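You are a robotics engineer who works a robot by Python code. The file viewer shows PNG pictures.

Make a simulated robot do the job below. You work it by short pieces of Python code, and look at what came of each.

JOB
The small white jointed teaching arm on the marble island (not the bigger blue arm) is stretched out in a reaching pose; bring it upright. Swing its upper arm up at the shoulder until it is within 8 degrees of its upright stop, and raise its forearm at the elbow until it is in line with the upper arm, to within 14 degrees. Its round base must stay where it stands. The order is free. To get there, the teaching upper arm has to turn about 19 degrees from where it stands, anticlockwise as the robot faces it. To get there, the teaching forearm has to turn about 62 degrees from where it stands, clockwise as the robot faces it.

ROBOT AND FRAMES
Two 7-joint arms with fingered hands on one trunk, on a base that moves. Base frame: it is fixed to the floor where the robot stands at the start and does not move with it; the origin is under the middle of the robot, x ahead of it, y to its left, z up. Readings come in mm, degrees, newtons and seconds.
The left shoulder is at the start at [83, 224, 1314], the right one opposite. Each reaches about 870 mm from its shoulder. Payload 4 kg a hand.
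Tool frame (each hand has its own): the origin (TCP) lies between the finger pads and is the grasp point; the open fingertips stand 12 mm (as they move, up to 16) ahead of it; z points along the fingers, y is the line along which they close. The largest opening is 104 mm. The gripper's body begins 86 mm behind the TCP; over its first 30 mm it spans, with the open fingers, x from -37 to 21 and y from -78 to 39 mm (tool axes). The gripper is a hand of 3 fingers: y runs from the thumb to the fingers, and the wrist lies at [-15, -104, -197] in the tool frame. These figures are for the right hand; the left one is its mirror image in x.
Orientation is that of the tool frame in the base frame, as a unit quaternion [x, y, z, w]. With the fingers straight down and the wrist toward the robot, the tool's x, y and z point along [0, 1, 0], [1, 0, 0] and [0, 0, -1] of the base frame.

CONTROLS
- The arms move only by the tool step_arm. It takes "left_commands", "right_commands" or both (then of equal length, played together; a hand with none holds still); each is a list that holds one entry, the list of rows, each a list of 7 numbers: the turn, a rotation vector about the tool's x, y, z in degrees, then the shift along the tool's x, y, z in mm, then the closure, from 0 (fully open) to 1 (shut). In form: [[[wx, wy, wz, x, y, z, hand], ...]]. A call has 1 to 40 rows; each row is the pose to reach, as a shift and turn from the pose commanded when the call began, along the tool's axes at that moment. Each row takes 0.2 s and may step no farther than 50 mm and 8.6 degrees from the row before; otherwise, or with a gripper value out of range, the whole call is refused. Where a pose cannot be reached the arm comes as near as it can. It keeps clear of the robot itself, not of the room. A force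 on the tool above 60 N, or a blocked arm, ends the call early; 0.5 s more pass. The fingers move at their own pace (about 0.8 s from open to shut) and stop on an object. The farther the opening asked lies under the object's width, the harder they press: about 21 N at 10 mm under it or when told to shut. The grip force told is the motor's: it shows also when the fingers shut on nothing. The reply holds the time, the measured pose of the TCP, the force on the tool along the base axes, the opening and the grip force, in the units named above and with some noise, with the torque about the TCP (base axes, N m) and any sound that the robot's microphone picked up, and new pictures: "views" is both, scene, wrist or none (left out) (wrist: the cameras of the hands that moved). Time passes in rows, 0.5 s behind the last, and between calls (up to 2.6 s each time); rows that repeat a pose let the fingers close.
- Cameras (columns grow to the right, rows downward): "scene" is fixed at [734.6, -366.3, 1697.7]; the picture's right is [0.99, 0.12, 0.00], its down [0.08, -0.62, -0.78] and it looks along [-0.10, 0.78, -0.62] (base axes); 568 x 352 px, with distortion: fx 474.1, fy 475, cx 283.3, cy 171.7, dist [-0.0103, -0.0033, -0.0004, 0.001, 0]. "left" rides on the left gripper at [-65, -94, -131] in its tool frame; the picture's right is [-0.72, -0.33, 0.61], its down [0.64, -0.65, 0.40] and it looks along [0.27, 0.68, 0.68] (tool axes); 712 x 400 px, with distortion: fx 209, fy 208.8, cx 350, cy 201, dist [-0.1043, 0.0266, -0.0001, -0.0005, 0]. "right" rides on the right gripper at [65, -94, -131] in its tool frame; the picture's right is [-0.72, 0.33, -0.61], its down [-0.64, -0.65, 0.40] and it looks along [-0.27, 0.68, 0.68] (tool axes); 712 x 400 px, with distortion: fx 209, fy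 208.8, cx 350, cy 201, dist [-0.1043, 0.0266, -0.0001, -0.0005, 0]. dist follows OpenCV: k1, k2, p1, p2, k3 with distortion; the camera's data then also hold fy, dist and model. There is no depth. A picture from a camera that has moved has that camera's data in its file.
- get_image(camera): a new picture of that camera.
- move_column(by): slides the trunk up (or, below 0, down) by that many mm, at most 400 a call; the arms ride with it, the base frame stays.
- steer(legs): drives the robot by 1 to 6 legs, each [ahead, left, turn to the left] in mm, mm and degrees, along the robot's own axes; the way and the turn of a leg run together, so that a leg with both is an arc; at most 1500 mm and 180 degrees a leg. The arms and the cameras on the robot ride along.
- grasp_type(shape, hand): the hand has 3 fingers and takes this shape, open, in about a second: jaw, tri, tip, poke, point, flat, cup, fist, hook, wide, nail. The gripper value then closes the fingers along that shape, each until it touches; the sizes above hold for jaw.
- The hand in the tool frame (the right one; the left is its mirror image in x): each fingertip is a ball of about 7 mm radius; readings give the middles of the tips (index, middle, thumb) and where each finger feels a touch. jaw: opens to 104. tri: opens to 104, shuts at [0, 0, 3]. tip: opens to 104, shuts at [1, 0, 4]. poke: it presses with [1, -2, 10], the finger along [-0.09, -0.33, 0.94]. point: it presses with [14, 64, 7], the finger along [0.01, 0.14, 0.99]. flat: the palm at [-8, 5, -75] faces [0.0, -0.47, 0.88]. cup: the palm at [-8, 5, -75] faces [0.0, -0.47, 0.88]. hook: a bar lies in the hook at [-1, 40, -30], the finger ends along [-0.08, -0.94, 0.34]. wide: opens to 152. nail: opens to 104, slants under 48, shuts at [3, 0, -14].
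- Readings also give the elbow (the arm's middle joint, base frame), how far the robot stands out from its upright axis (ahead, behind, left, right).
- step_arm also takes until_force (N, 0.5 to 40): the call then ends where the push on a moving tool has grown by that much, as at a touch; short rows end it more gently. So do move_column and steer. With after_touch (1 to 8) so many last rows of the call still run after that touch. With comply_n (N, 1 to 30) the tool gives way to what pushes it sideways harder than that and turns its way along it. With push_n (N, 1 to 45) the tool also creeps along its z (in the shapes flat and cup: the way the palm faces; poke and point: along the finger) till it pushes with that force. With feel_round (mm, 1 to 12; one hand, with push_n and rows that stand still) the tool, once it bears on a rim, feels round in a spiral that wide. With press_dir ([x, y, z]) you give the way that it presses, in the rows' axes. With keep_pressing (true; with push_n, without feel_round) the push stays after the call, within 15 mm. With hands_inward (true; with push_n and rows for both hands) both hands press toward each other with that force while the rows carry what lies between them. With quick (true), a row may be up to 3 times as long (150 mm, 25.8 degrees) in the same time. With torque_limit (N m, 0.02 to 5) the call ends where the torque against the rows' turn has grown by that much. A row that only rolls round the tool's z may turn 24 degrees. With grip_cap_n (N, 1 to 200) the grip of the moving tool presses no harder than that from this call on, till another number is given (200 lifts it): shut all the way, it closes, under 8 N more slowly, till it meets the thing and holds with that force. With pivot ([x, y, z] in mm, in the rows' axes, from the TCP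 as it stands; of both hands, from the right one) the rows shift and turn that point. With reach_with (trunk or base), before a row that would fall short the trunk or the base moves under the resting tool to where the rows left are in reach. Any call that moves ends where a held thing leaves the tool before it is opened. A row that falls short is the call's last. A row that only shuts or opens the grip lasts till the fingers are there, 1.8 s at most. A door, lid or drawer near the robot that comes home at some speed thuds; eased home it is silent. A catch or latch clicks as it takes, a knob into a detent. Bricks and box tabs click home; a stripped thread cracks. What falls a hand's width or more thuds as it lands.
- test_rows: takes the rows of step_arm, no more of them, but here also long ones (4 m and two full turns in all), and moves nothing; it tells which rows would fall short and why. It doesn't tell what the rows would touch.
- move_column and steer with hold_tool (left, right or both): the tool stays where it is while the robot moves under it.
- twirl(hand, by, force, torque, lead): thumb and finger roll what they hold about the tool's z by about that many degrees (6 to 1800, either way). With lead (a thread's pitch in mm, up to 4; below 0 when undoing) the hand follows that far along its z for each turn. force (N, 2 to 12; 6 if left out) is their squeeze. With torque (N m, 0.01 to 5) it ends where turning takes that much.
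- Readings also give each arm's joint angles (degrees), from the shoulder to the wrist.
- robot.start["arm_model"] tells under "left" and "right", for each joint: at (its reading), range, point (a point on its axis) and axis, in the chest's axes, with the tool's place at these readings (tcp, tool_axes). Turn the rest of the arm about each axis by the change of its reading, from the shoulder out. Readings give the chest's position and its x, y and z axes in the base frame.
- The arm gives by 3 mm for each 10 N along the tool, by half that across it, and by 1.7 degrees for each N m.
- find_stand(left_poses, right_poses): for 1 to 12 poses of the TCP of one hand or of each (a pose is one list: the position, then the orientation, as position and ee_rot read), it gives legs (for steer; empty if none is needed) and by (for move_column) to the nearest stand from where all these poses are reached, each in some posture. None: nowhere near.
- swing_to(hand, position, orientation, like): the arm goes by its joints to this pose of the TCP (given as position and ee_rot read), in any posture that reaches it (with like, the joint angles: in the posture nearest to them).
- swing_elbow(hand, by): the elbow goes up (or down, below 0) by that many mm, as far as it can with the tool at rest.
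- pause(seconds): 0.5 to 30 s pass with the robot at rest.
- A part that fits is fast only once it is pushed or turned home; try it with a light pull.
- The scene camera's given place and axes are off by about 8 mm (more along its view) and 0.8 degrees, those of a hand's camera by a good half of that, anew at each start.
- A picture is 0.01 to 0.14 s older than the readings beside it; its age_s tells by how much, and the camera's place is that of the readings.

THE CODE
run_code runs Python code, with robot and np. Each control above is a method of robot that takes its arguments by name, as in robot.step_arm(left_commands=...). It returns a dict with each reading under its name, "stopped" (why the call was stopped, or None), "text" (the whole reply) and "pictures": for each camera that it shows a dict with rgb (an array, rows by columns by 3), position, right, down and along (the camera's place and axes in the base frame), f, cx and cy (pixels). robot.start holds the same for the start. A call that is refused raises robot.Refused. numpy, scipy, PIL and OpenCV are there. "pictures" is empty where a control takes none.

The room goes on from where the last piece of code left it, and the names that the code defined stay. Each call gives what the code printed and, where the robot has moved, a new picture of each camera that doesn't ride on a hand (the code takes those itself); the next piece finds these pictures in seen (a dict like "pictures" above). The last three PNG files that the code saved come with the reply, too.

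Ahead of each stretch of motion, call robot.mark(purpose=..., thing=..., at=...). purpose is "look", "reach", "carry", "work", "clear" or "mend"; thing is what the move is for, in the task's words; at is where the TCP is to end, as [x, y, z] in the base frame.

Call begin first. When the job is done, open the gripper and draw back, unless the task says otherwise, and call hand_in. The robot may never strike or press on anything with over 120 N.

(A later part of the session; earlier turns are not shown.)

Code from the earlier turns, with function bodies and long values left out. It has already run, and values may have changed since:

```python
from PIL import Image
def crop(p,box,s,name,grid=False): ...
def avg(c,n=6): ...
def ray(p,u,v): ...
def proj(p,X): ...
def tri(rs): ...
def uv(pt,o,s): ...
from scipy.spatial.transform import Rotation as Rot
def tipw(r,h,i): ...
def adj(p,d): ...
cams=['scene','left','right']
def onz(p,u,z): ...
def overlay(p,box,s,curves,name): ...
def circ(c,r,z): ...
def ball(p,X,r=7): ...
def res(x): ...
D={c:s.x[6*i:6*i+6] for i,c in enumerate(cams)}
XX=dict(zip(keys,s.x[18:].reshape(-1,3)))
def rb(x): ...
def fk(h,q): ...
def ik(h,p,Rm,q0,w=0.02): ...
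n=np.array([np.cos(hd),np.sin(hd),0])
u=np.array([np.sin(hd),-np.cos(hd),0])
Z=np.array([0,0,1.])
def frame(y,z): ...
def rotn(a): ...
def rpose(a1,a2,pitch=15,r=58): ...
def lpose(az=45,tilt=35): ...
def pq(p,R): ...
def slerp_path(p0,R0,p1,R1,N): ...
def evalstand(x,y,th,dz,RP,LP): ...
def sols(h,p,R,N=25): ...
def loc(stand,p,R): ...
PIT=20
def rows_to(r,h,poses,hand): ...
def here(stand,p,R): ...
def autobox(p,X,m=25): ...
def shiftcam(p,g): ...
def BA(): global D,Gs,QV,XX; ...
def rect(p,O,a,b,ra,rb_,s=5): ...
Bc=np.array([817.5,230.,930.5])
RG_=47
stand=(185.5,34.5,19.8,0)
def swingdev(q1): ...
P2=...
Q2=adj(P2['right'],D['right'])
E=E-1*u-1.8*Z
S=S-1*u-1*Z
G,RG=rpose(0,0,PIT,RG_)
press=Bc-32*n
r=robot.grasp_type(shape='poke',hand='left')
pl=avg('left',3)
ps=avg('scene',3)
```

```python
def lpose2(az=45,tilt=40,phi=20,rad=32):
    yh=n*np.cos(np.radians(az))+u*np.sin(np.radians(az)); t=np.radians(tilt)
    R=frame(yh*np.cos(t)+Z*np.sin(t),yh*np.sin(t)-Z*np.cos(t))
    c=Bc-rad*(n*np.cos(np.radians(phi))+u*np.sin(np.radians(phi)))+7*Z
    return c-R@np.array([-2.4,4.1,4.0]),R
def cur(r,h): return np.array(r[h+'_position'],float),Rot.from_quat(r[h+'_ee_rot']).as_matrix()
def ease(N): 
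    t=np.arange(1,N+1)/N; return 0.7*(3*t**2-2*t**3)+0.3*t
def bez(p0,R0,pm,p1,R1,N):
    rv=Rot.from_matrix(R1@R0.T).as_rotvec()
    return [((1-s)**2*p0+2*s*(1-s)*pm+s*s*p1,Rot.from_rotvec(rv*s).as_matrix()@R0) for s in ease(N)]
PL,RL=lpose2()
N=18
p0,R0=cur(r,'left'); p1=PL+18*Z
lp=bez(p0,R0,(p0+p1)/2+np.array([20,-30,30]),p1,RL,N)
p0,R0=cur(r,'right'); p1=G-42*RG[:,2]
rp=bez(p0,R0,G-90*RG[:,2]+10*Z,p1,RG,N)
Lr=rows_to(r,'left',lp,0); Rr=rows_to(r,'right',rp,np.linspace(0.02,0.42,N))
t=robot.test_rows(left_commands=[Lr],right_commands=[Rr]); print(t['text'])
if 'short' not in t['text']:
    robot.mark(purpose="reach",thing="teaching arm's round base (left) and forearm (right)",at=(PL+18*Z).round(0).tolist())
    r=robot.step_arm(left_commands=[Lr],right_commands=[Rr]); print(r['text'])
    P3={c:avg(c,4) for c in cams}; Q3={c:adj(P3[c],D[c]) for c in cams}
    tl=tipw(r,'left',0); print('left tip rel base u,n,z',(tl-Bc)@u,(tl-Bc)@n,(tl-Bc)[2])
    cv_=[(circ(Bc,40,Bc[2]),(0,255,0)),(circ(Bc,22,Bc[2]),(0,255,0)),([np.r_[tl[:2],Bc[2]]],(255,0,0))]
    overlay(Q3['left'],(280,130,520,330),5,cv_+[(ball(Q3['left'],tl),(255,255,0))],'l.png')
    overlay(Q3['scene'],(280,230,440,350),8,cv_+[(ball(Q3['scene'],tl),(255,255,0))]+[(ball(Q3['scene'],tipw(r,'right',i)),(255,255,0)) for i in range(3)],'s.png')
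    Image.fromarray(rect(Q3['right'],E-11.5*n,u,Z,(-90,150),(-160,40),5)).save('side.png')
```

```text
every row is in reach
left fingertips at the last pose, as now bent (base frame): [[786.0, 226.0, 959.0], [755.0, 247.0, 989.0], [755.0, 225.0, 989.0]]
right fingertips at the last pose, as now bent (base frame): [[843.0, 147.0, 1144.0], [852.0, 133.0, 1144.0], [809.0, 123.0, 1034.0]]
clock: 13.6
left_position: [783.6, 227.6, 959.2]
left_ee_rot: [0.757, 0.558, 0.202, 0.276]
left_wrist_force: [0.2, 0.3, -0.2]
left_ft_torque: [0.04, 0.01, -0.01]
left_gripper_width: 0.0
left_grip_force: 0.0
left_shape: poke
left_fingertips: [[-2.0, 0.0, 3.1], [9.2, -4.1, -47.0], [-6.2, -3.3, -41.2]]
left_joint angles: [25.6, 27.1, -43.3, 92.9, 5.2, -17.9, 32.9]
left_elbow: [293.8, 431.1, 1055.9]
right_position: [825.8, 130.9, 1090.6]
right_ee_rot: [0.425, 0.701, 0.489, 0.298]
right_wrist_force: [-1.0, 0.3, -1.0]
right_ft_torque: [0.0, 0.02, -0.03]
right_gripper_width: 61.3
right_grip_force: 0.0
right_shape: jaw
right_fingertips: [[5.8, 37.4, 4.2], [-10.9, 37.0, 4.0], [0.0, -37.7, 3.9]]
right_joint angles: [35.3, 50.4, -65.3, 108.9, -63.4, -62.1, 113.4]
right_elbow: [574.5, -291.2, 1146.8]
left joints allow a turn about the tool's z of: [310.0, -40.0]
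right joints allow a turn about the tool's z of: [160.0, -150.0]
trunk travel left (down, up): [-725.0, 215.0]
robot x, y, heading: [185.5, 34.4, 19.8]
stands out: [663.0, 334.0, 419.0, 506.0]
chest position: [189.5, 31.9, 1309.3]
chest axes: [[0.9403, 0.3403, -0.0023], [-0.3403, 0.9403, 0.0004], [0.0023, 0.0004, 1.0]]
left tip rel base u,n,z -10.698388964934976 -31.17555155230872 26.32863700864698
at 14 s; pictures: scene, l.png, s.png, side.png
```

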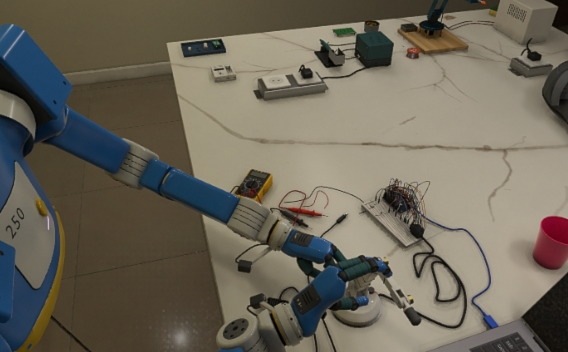

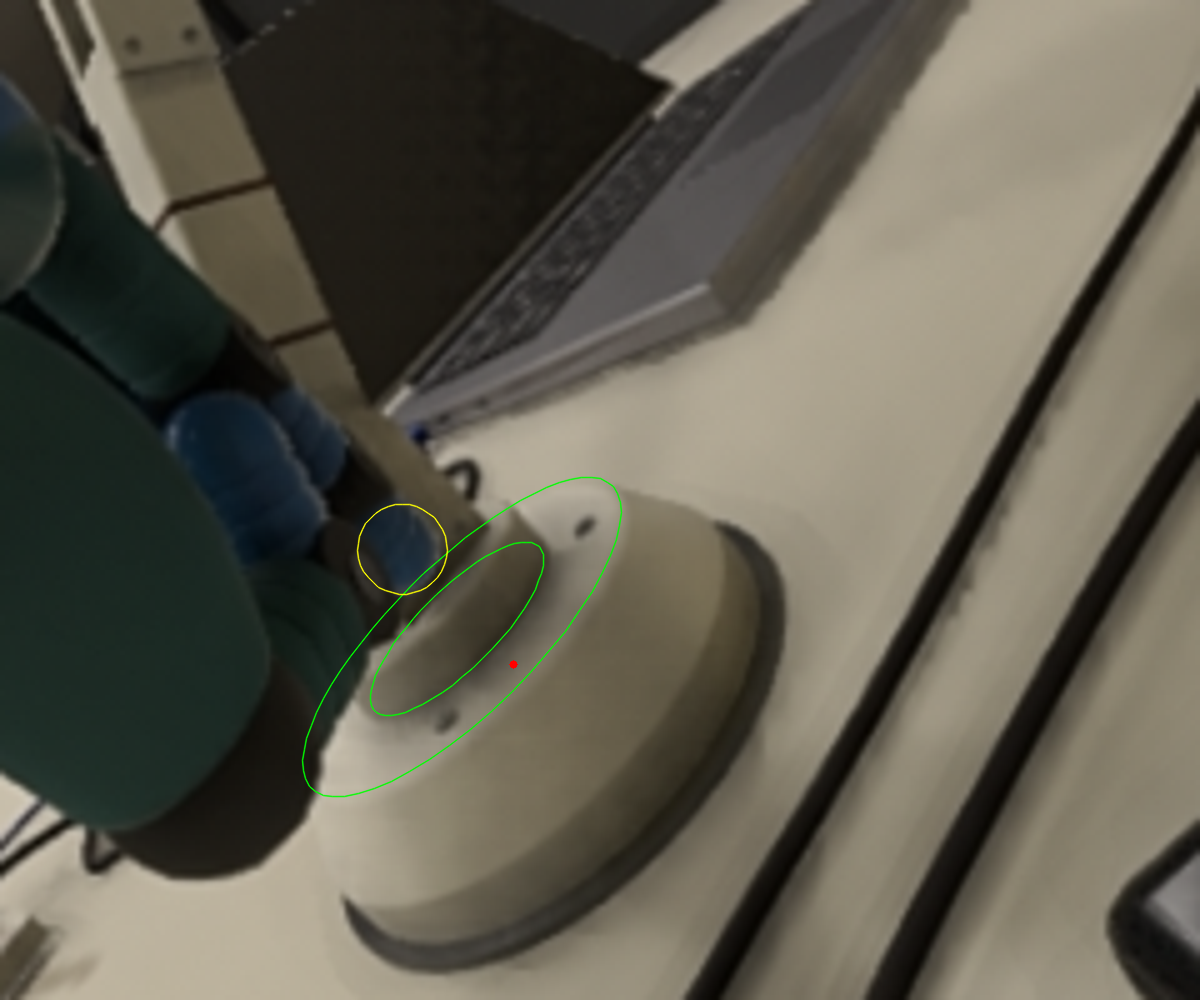

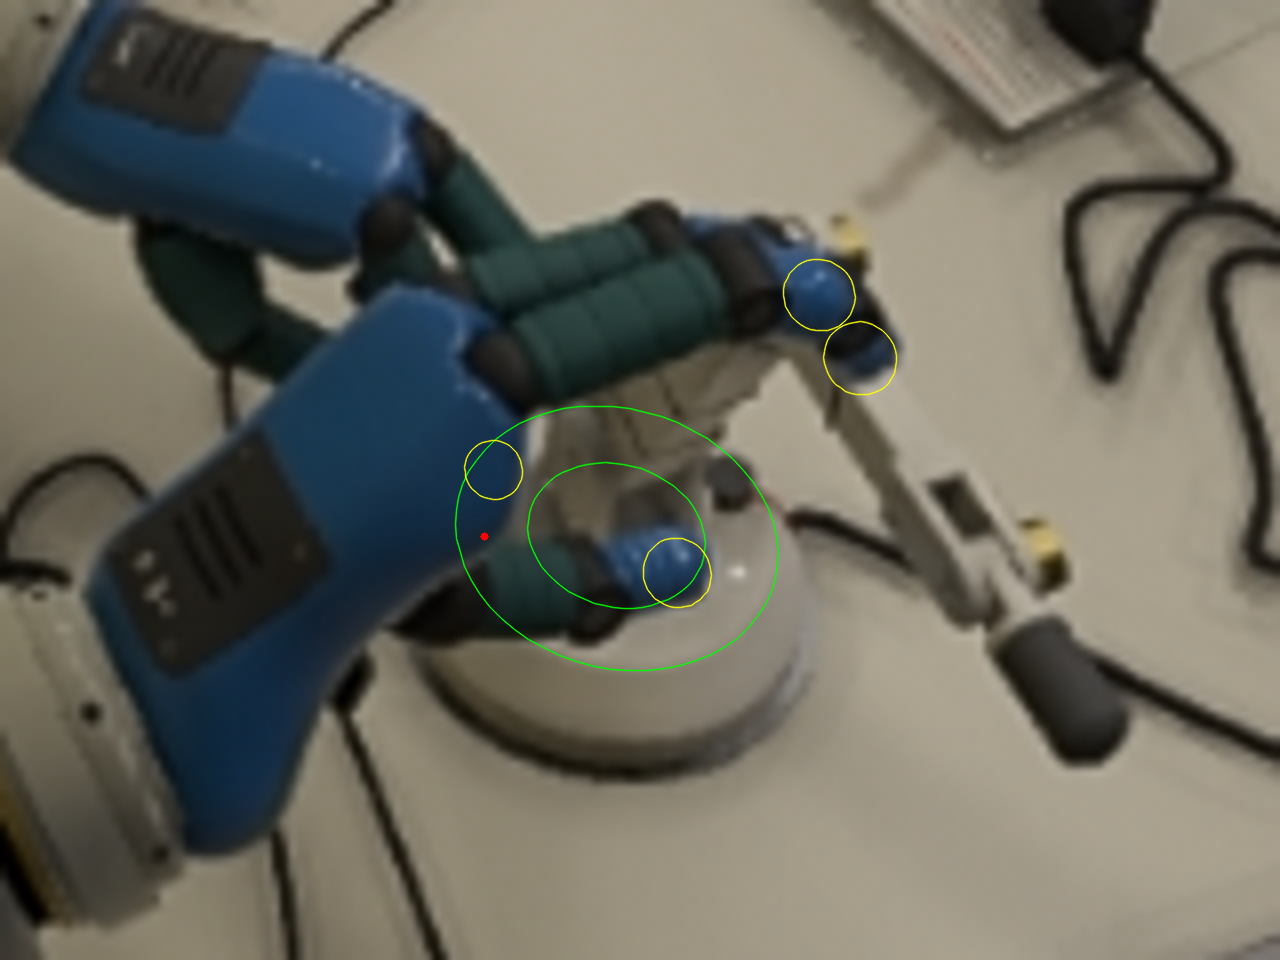

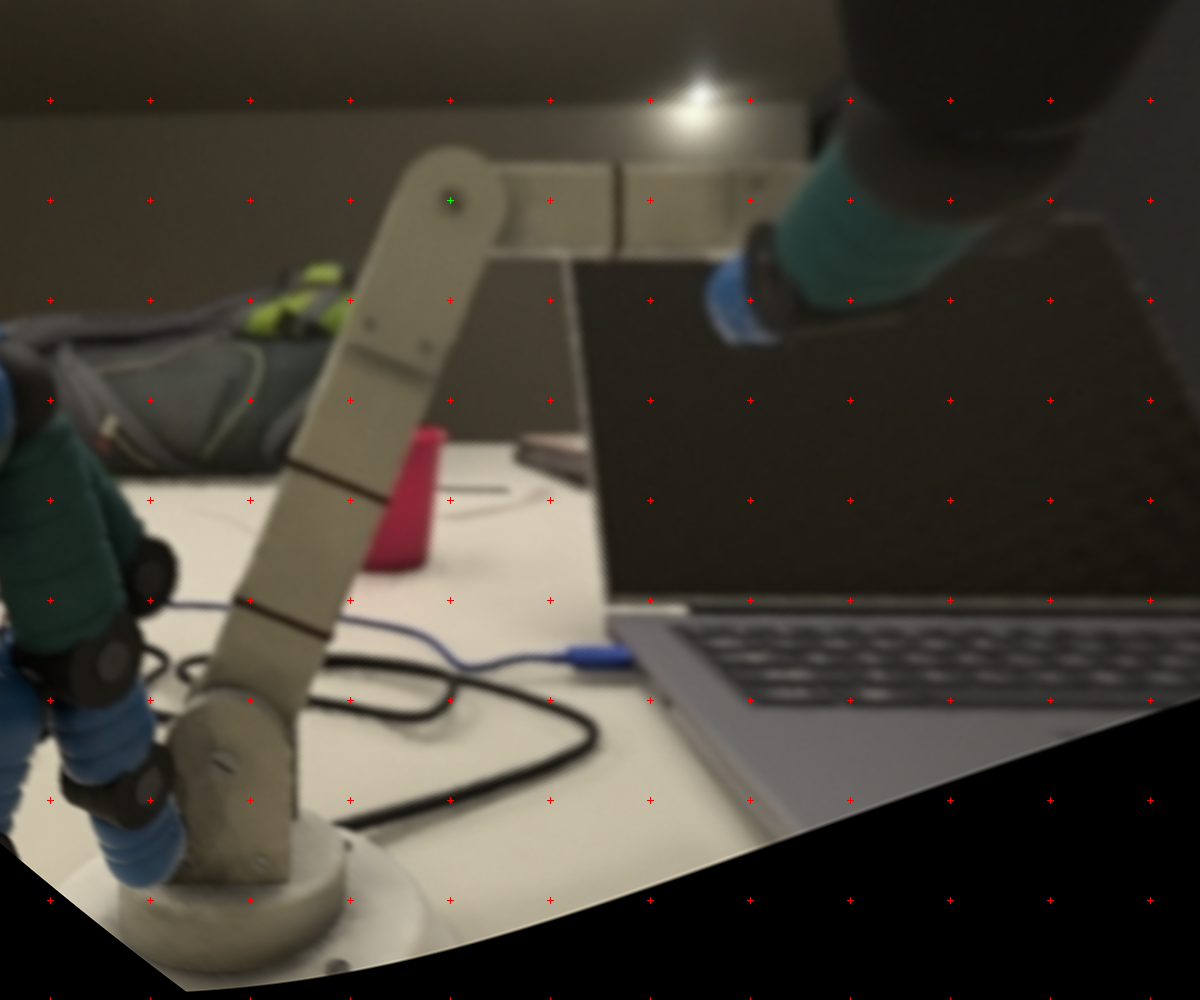

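```python
p0,R0=cur(r,'left'); tgt=p0+0.7*n-22*Z
robot.mark(purpose="work",thing="hold the teaching arm's round base down",at=(p0-19*Z).round(0).tolist())
r=robot.step_arm(left_commands=[rows_to(r,'left',[(p0+(tgt-p0)*s,R0) for s in (.25,.5,.7,.85,1.0)],0)],until_force=3)
print(r['stopped'],r['left_position'],r['left_wrist_force'],r['left_fingertips'])
tl=tipw(r,'left',0); print((tl-Bc)@u,(tl-Bc)@n,(tl-Bc)[2])
if r['stopped']:
    p0,R0=cur(r,'left')
    r=robot.step_arm(left_commands=[[[0,0,0,0,0,0,0]]*6],push_n=12,press_dir=(R0.T@-Z).tolist(),keep_pressing=True)
    print(r['text'])
    tl=tipw(r,'left',0); print((tl-Bc)@u,(tl-Bc)@n,(tl-Bc)[2])
p=adj(avg('left',3),D['left'])
overlay(p,(280,130,520,330),5,[(circ(Bc,40,Bc[2]),(0,255,0)),(circ(Bc,22,Bc[2]),(0,255,0))],'l.png')
```

```text
None [781.5, 229.4, 937.1] [-0.6, 0.2, -0.1] [[-2.0, 0.0, 3.1], [9.2, -4.1, -47.0], [-6.2, -3.3, -41.2]]
-13.264680552449368 -32.20712679815993 4.228637008646956
at 15 s; pictures: scene, l.png
```

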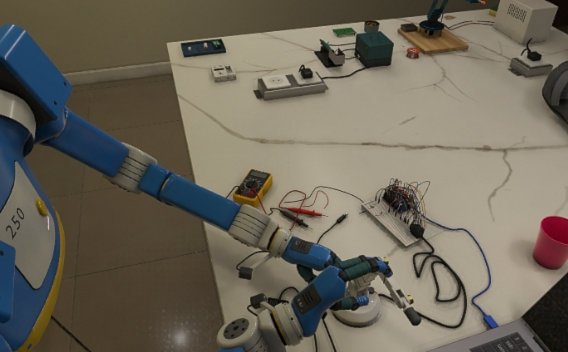

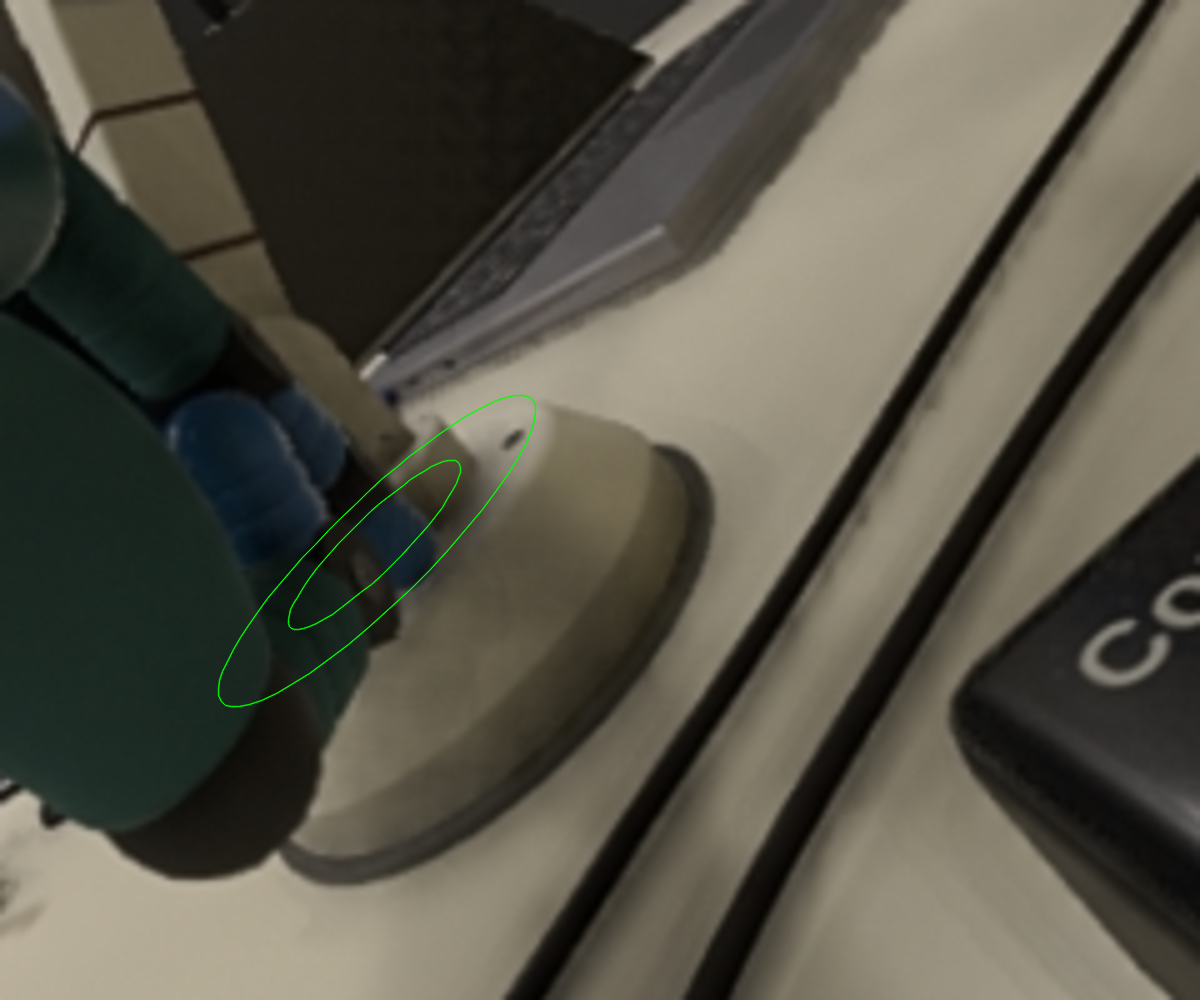

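```python
p0,R0=cur(r,'left'); sh=R0.T@(2.3*n+1.2*u)
r=robot.step_arm(left_commands=[[[0,0,0,*map(float,sh),0]]*8],push_n=12,press_dir=(R0.T@-Z).tolist(),keep_pressing=True)
print(r['text'])
tl=tipw(r,'left',0); print((tl-Bc)@u,(tl-Bc)@n,(tl-Bc)[2])
p=adj(avg('left',3),D['left'])
overlay(p,(280,130,520,330),5,[(circ(Bc,40,Bc[2]),(0,255,0)),(circ(Bc,22,Bc[2]),(0,255,0))],'l.png')
p=adj(avg('right',3),D['right'])
Image.fromarray(rect(p,E-11.5*n,u,Z,(-120,120),(-180,40),5)).save('side.png')
```

```text
clock: 16.6
left_position: [784.1, 228.4, 934.9]
left_ee_rot: [0.755, 0.556, 0.205, 0.281]
left_wrist_force: [-3.1, 2.0, 11.4]
left_mean force: [-2.76, 0.85, 10.47]
left_still pressing with: 12
left_ft_torque: [-0.06, -0.01, 0.0]
left_gripper_width: 0.0
left_grip_force: 0.1
left_shape: poke
left_fingertips: [[-2.3, 1.2, 3.6], [9.2, -4.1, -47.0], [-6.2, -3.3, -41.2]]
left_touch: [[-2.0, -2.4, 6.6], -, -]
left_joint angles: [24.6, 24.8, -43.2, 87.6, 3.7, -13.0, 32.1]
left_elbow: [290.7, 423.0, 1051.4]
right_position: [823.1, 131.2, 1091.2]
right_ee_rot: [0.424, 0.701, 0.49, 0.298]
right_wrist_force: [-0.4, 0.4, -0.2]
right_mean force: [-0.21, 0.02, -0.01]
right_ft_torque: [-0.02, 0.03, -0.01]
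right_gripper_width: 61.3
right_grip_force: 0.0
right_shape: jaw
right_fingertips: [[5.8, 37.4, 4.2], [-10.9, 37.0, 4.0], [0.0, -37.7, 3.9]]
right_joint angles: [35.4, 50.2, -65.3, 108.6, -63.4, -62.0, 113.6]
right_elbow: [575.4, -290.5, 1146.6]
left joints allow a turn about the tool's z of: [300.0, -40.0]
trunk travel left (down, up): [-725.0, 215.0]
robot x, y, heading: [185.4, 34.4, 19.8]
stands out: [662.0, 334.0, 409.0, 504.0]
chest position: [186.7, 32.9, 1308.6]
chest axes: [[0.9403, 0.3404, 0.0003], [-0.3404, 0.9403, -0.0005], [-0.0005, 0.0003, 1.0]]
-10.071494730052333 -29.679858230426994 2.4602997359387473
at 17 s; pictures: scene, l.png, side.png
```

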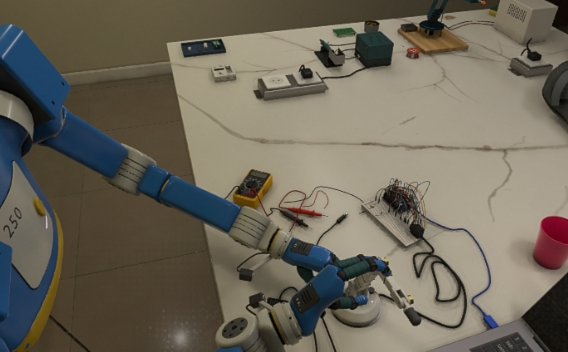

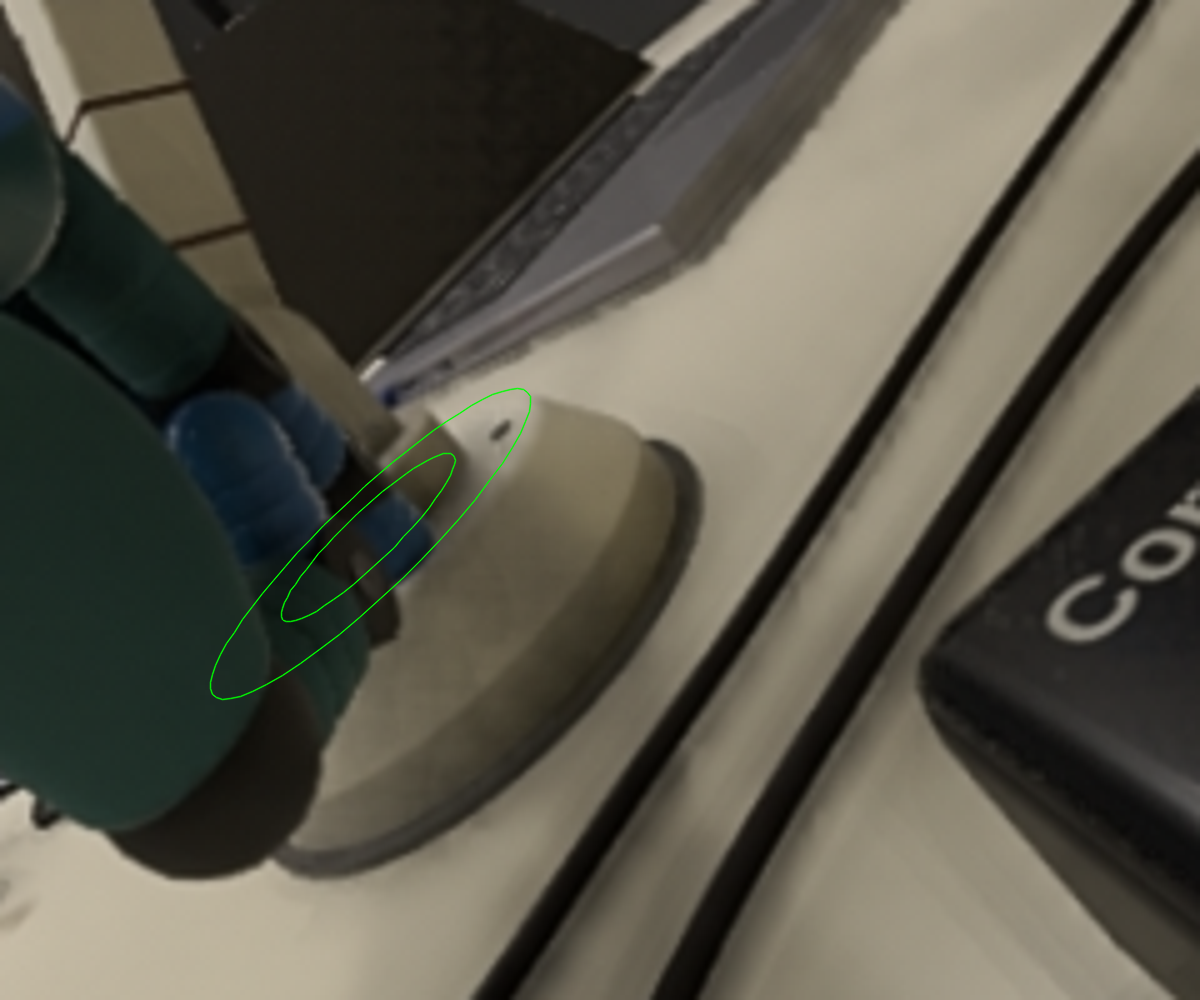

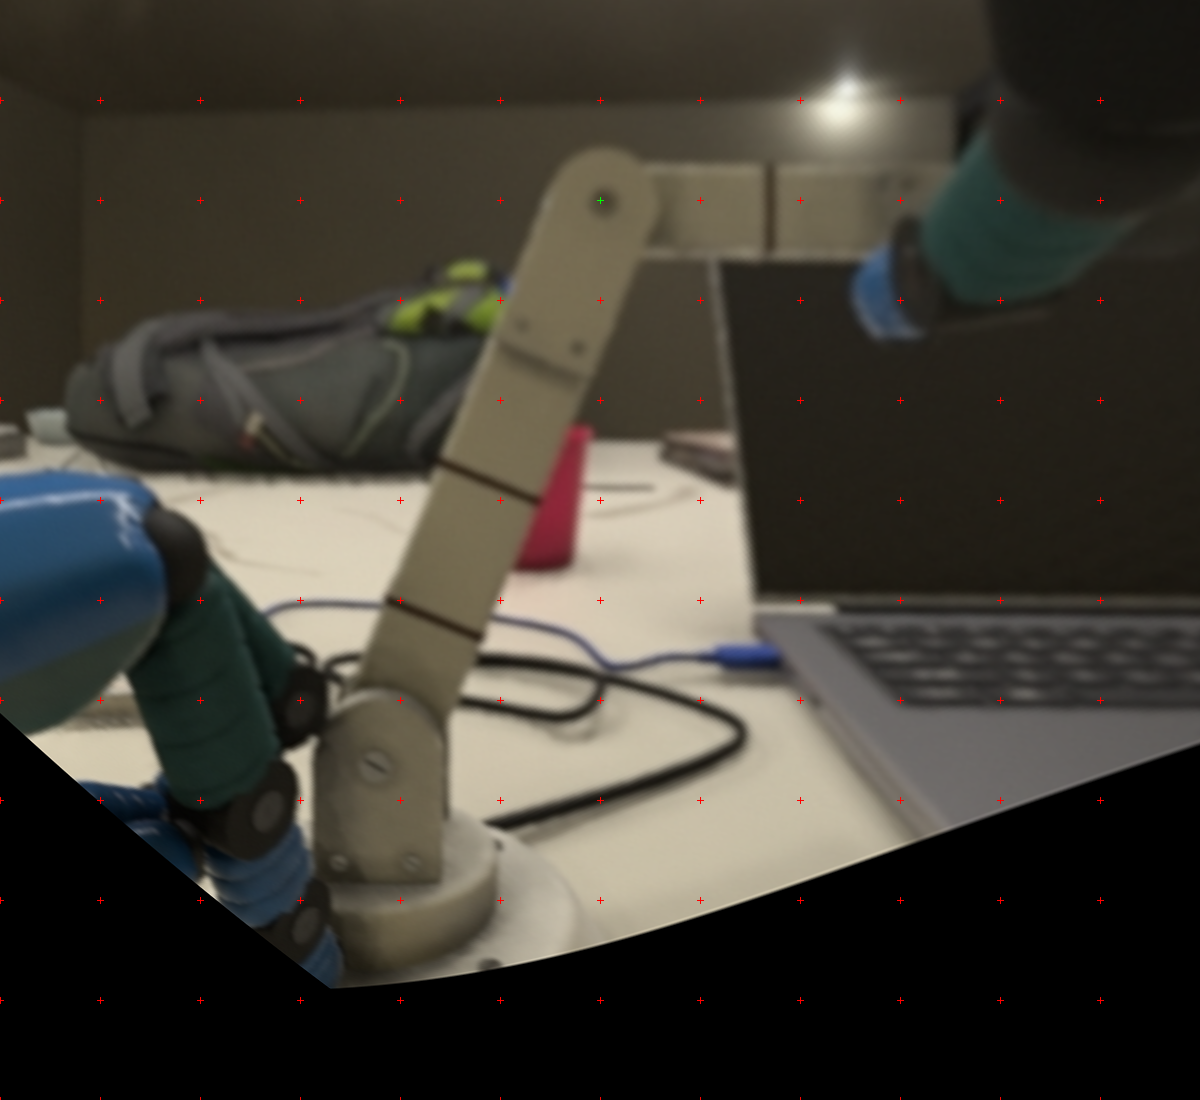

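```python
PIT=8
def gpose(a1,a2):
    R0=frame(Z,n*np.cos(np.radians(PIT))-Z*np.sin(np.radians(PIT)))
    g=E+47*u-2.5*R0[:,2]
    g=E+rotn(a2)@(g-E); g=S+rotn(a1)@(g-S)
    return g,rotn(a1+a2)@R0
G,RG=gpose(0,0)
p0,R0=cur(r,'right')
ap=bez(p0,R0,G-22*RG[:,2],G,RG,6)
lift=[gpose(a,0) for a in np.linspace(0,21,5)[1:]]+[gpose(21,a) for a in np.linspace(0,67,11)[1:]]
t=robot.test_rows(right_commands=[rows_to(r,'right',ap+lift,0.6)]); print(t['text'])
if 'short' not in t['text']:
    robot.mark(purpose="reach",thing="teaching arm's forearm",at=G.round(0).tolist())
    r=robot.step_arm(right_commands=[rows_to(r,'right',ap,np.linspace(0.44,0.62,6))],until_force=4)
    print(r['stopped'],r['right_position'],G.round(1),r['right_wrist_force'],r['left_wrist_force'],r['right_gripper_width'])
    for i in range(3):
        tp=tipw(r,'right',i)-E; print(round(tp@u,1),round(tp@n,1),round(tp[2],1))
    P4={c:adj(avg(c,3),D[c]) for c in cams}
    overlay(P4['scene'],(330,230,440,340),9,[(ball(P4['scene'],tipw(r,'right',i)),(255,255,0)) for i in range(3)],'s.png')
    crop(P4['right'],(200,130,480,340),4,'r.png')
    crop(P4['left'],(200,0,480,210),4,'l.png')
```

```text
every row is in reach
right fingertips at the last pose, as now bent (base frame): [[810.0, 264.0, 1126.0], [811.0, 264.0, 1143.0], [834.0, 193.0, 1129.0]]
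None [860.4, 147.9, 1074.5] [ 856.8  149.  1076.1] [0.5, 0.8, -0.4] [-1.8, 1.9, 12.2] 40.4
43.6 7.3 25.2
60.8 7.2 24.9
49.1 -0.6 -28.5
at 20 s; pictures: scene, s.png, r.png, l.png
```

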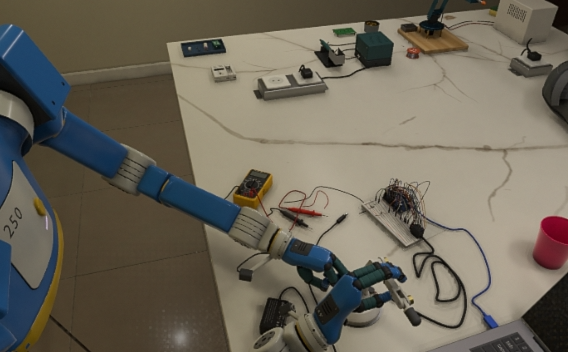

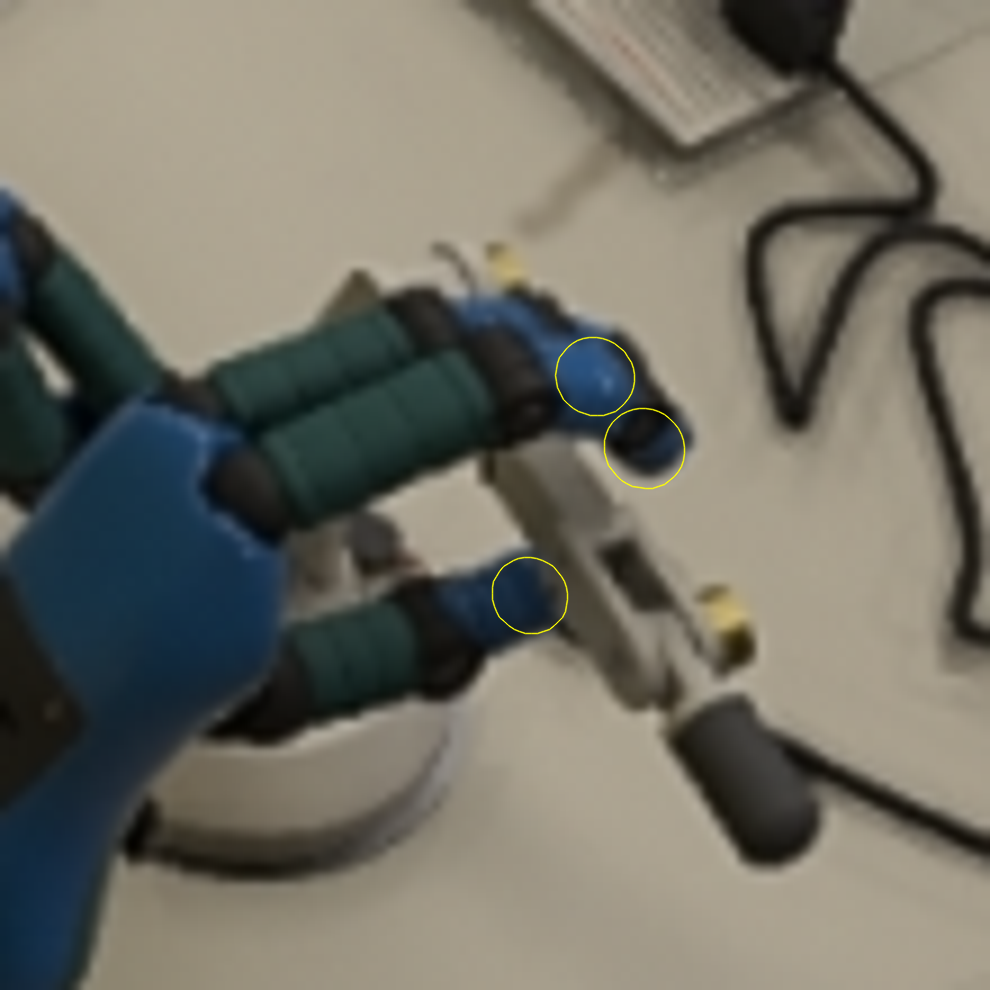

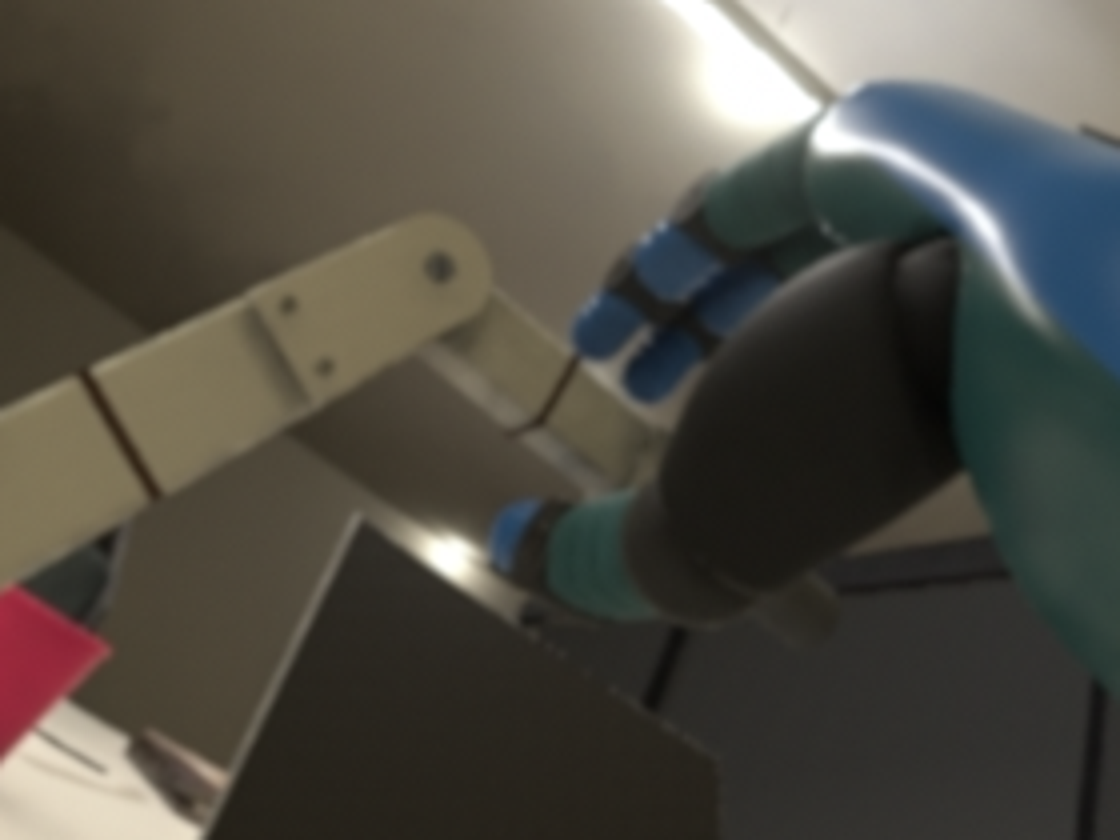

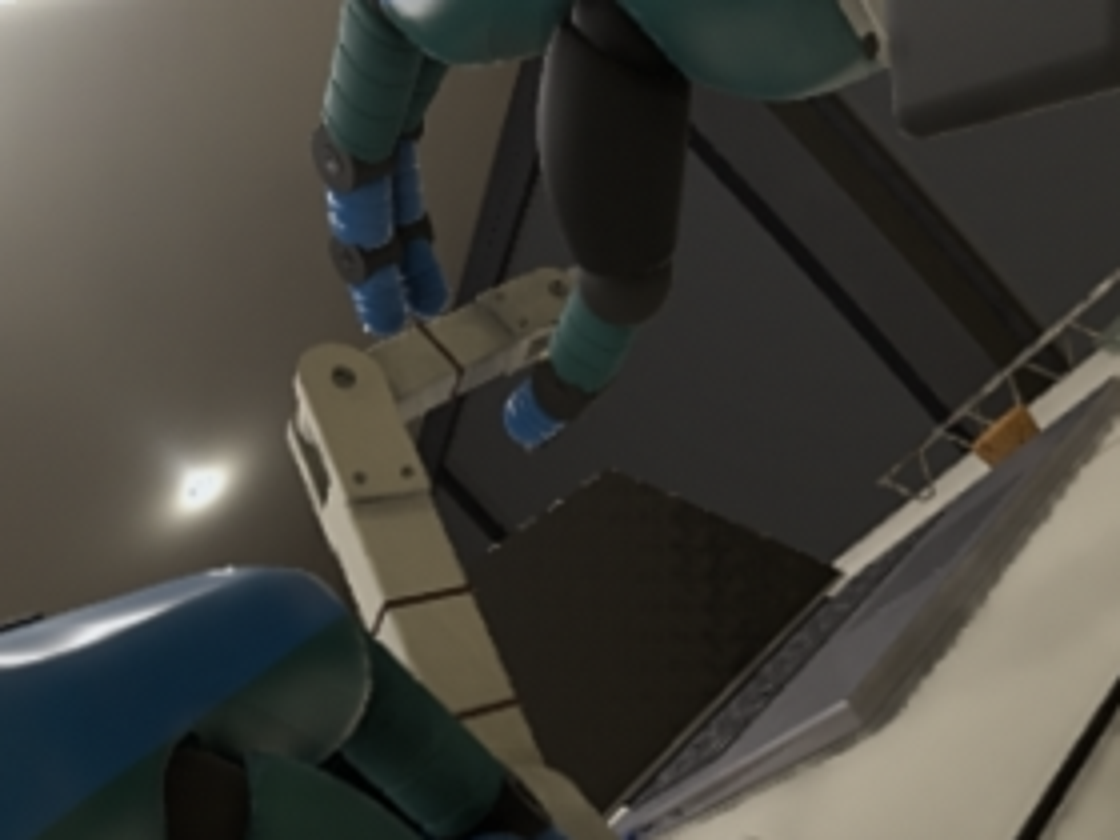

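```python
p0,R0=cur(r,'right'); tg=G-0.5*n
r=robot.step_arm(right_commands=[rows_to(r,'right',[(tg,RG)]*4,[0.72,0.82,1,1])],grip_cap_n=8)
print(r['text'])
for i in range(3):
    tp=tipw(r,'right',i)-E; print(round(tp@u,1),round(tp@n,1),round(tp[2],1))
def look(name='side.png'):
    Pn={c:adj(avg(c,3),D[c]) for c in cams}
    ims=[rect(Pn[c],S-11.5*n,u,Z,(-60,170),(-45,260),3) for c in ['left','right']]
    Image.fromarray(np.hstack(ims)).save(name); return Pn
P5=look()
crop(P5['scene'],(310,220,440,340),8,'s.png')
```

```text
clock: 22.4
left_position: [784.7, 229.9, 934.7]
left_ee_rot: [0.756, 0.555, 0.205, 0.281]
left_wrist_force: [-0.8, 1.3, 13.8]
left_mean force: [-1.46, 1.07, 12.72]
left_still pressing with: 12
left_ft_torque: [-0.02, 0.02, -0.04]
left_gripper_width: 0.0
left_grip_force: 0.0
left_shape: poke
left_fingertips: [[-2.8, -0.8, 2.9], [9.2, -4.1, -47.0], [-6.2, -3.3, -41.2]]
left_touch: [[-2.2, -2.8, 6.0], -, -]
left_joint angles: [24.6, 24.8, -43.1, 87.6, 3.6, -12.9, 32.0]
left_elbow: [290.9, 419.8, 1050.4]
right_position: [856.3, 149.8, 1075.5]
right_ee_rot: [0.391, 0.646, 0.561, 0.338]
right_wrist_force: [0.0, 0.3, 0.5]
right_mean force: [0.0, 0.14, 0.2]
right_ft_torque: [-0.02, -0.02, 0.01]
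right_gripper_width: 19.5
right_grip_force: 7.9
right_shape: jaw
right_fingertips: [[5.6, 12.5, 2.9], [-11.3, 14.8, 3.3], [-0.8, -15.4, 2.0]]
right_touch: [[6.3, 7.2, 4.6], [-11.4, 8.2, 3.3], [0.0, -9.6, 1.0]]
right_joint angles: [37.1, 41.2, -67.3, 89.6, -82.1, -66.1, 130.0]
right_elbow: [577.5, -245.1, 1118.9]
right joints allow a turn about the tool's z of: [160.0, -330.0]
trunk travel left (down, up): [-725.0, 215.0]
robot x, y, heading: [185.5, 34.4, 19.8]
stands out: [686.0, 334.0, 409.0, 466.0]
chest position: [185.4, 33.3, 1307.3]
chest axes: [[0.9403, 0.3403, -0.0004], [-0.3403, 0.9403, -0.0002], [0.0003, 0.0003, 1.0]]
40.5 2.0 11.7
57.4 2.8 13.9
46.8 -2.8 -15.8
at 22 s; pictures: scene, side.png, s.png
```

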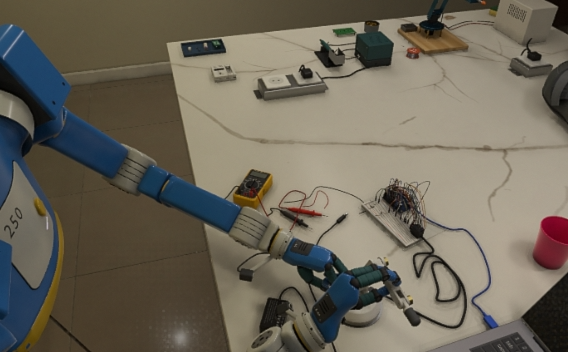

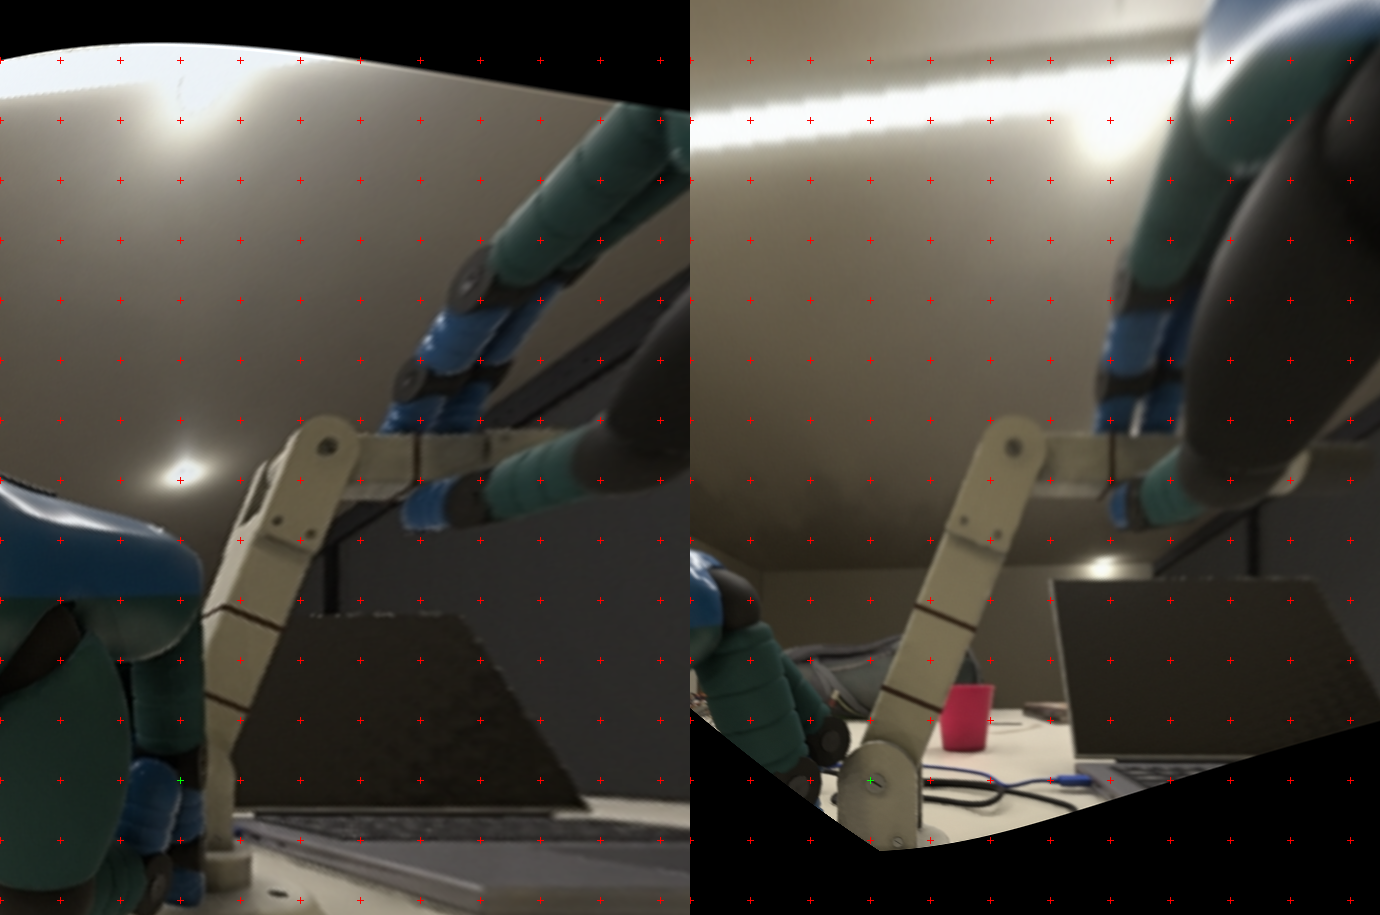

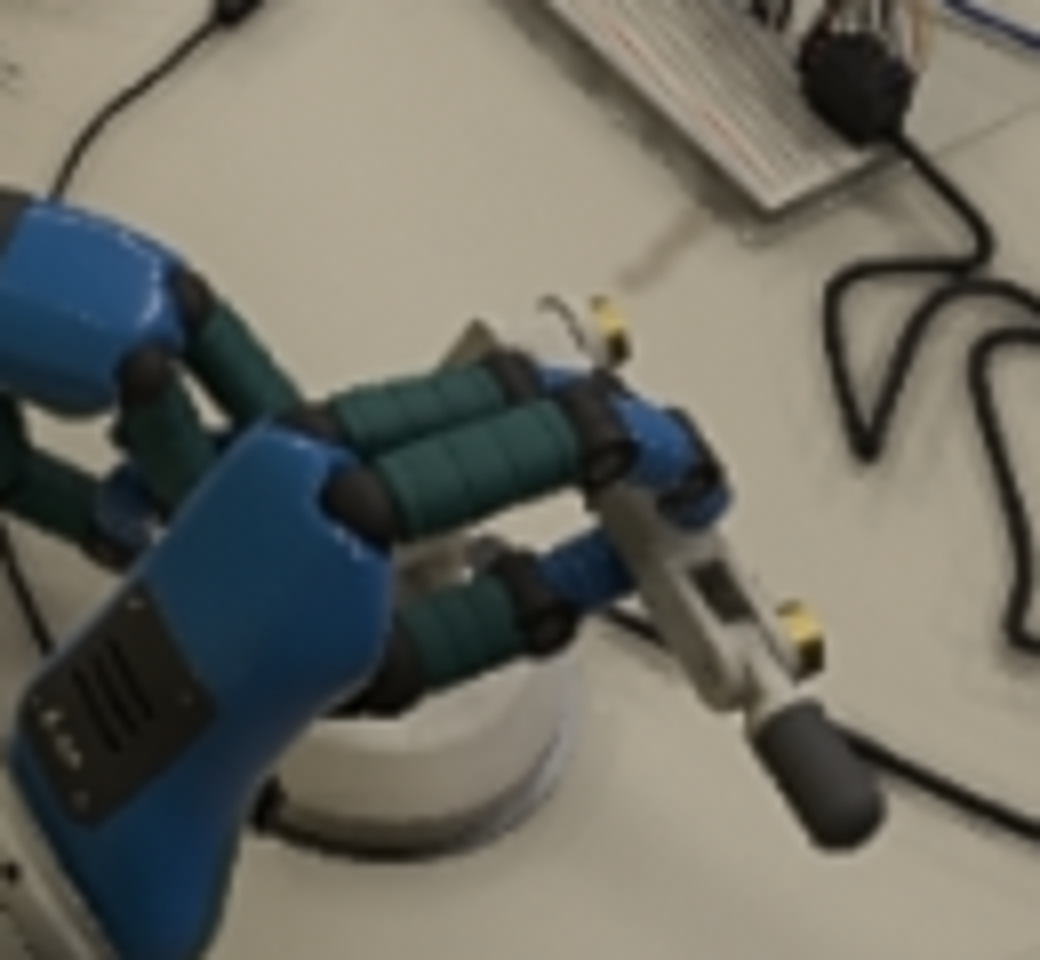

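```python
S1=S+1.5*u-0.5*Z; E1=E+2.5*u
pg,Rg=cur(r,'right')
def mv(a1,a2):
    g=E1+rotn(a2)@(pg-E1); g=S1+rotn(a1)@(g-S1)
    return g,rotn(a1+a2)@Rg
path=[mv(21*s,0) for s in ease(8)]
robot.mark(purpose="work",thing="swing the teaching arm's upper arm up at the shoulder",at=path[-1][0].round(0).tolist())
r=robot.step_arm(right_commands=[rows_to(r,'right',path,1)],until_force=7)
print(r['text']); print(path[-1][0].round(1))
P6=look()
crop(P6['scene'],(310,220,440,340),8,'s.png')
```

```text
clock: 25.1
left_position: [784.3, 230.1, 934.5]
left_ee_rot: [0.756, 0.556, 0.204, 0.281]
left_wrist_force: [-0.8, 0.3, 12.6]
left_still pressing with: 12
left_ft_torque: [-0.04, 0.01, 0.02]
left_gripper_width: 0.0
left_grip_force: 0.0
left_shape: poke
left_fingertips: [[-3.0, 0.1, 2.8], [9.2, -4.1, -47.0], [-6.2, -3.3, -41.2]]
left_touch: [[-2.6, -1.8, 5.8], -, -]
left_joint angles: [24.6, 24.8, -43.1, 87.6, 3.7, -12.9, 32.0]
left_elbow: [292.0, 420.3, 1048.1]
right_position: [835.2, 190.4, 1102.5]
right_ee_rot: [0.284, 0.696, 0.48, 0.453]
right_wrist_force: [-0.1, -1.1, 0.3]
right_ft_torque: [-0.01, -0.01, 0.0]
right_gripper_width: 16.1
right_grip_force: 7.9
right_shape: jaw
right_fingertips: [[5.6, 12.5, 2.9], [-11.3, 14.8, 3.3], [0.2, -15.9, 3.2]]
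right_touch: [[6.1, 8.1, 3.9], [-10.5, 7.7, 4.0], [0.3, -10.8, 2.6]]
right_joint angles: [42.0, 42.7, -70.2, 95.4, -79.8, -59.3, 107.2]
right_elbow: [594.3, -239.9, 1141.2]
right joints allow a turn about the tool's z of: [160.0, -200.0]
trunk travel left (down, up): [-725.0, 215.0]
robot x, y, heading: [185.5, 34.4, 19.8]
stands out: [679.0, 334.0, 409.0, 464.0]
chest position: [185.0, 33.0, 1307.5]
chest axes: [[0.9403, 0.3403, 0.0], [-0.3403, 0.9403, -0.0001], [0.0, 0.0001, 1.0]]
[ 835.1  190.5 1100.3]
at 25 s; pictures: scene, side.png, s.png
```

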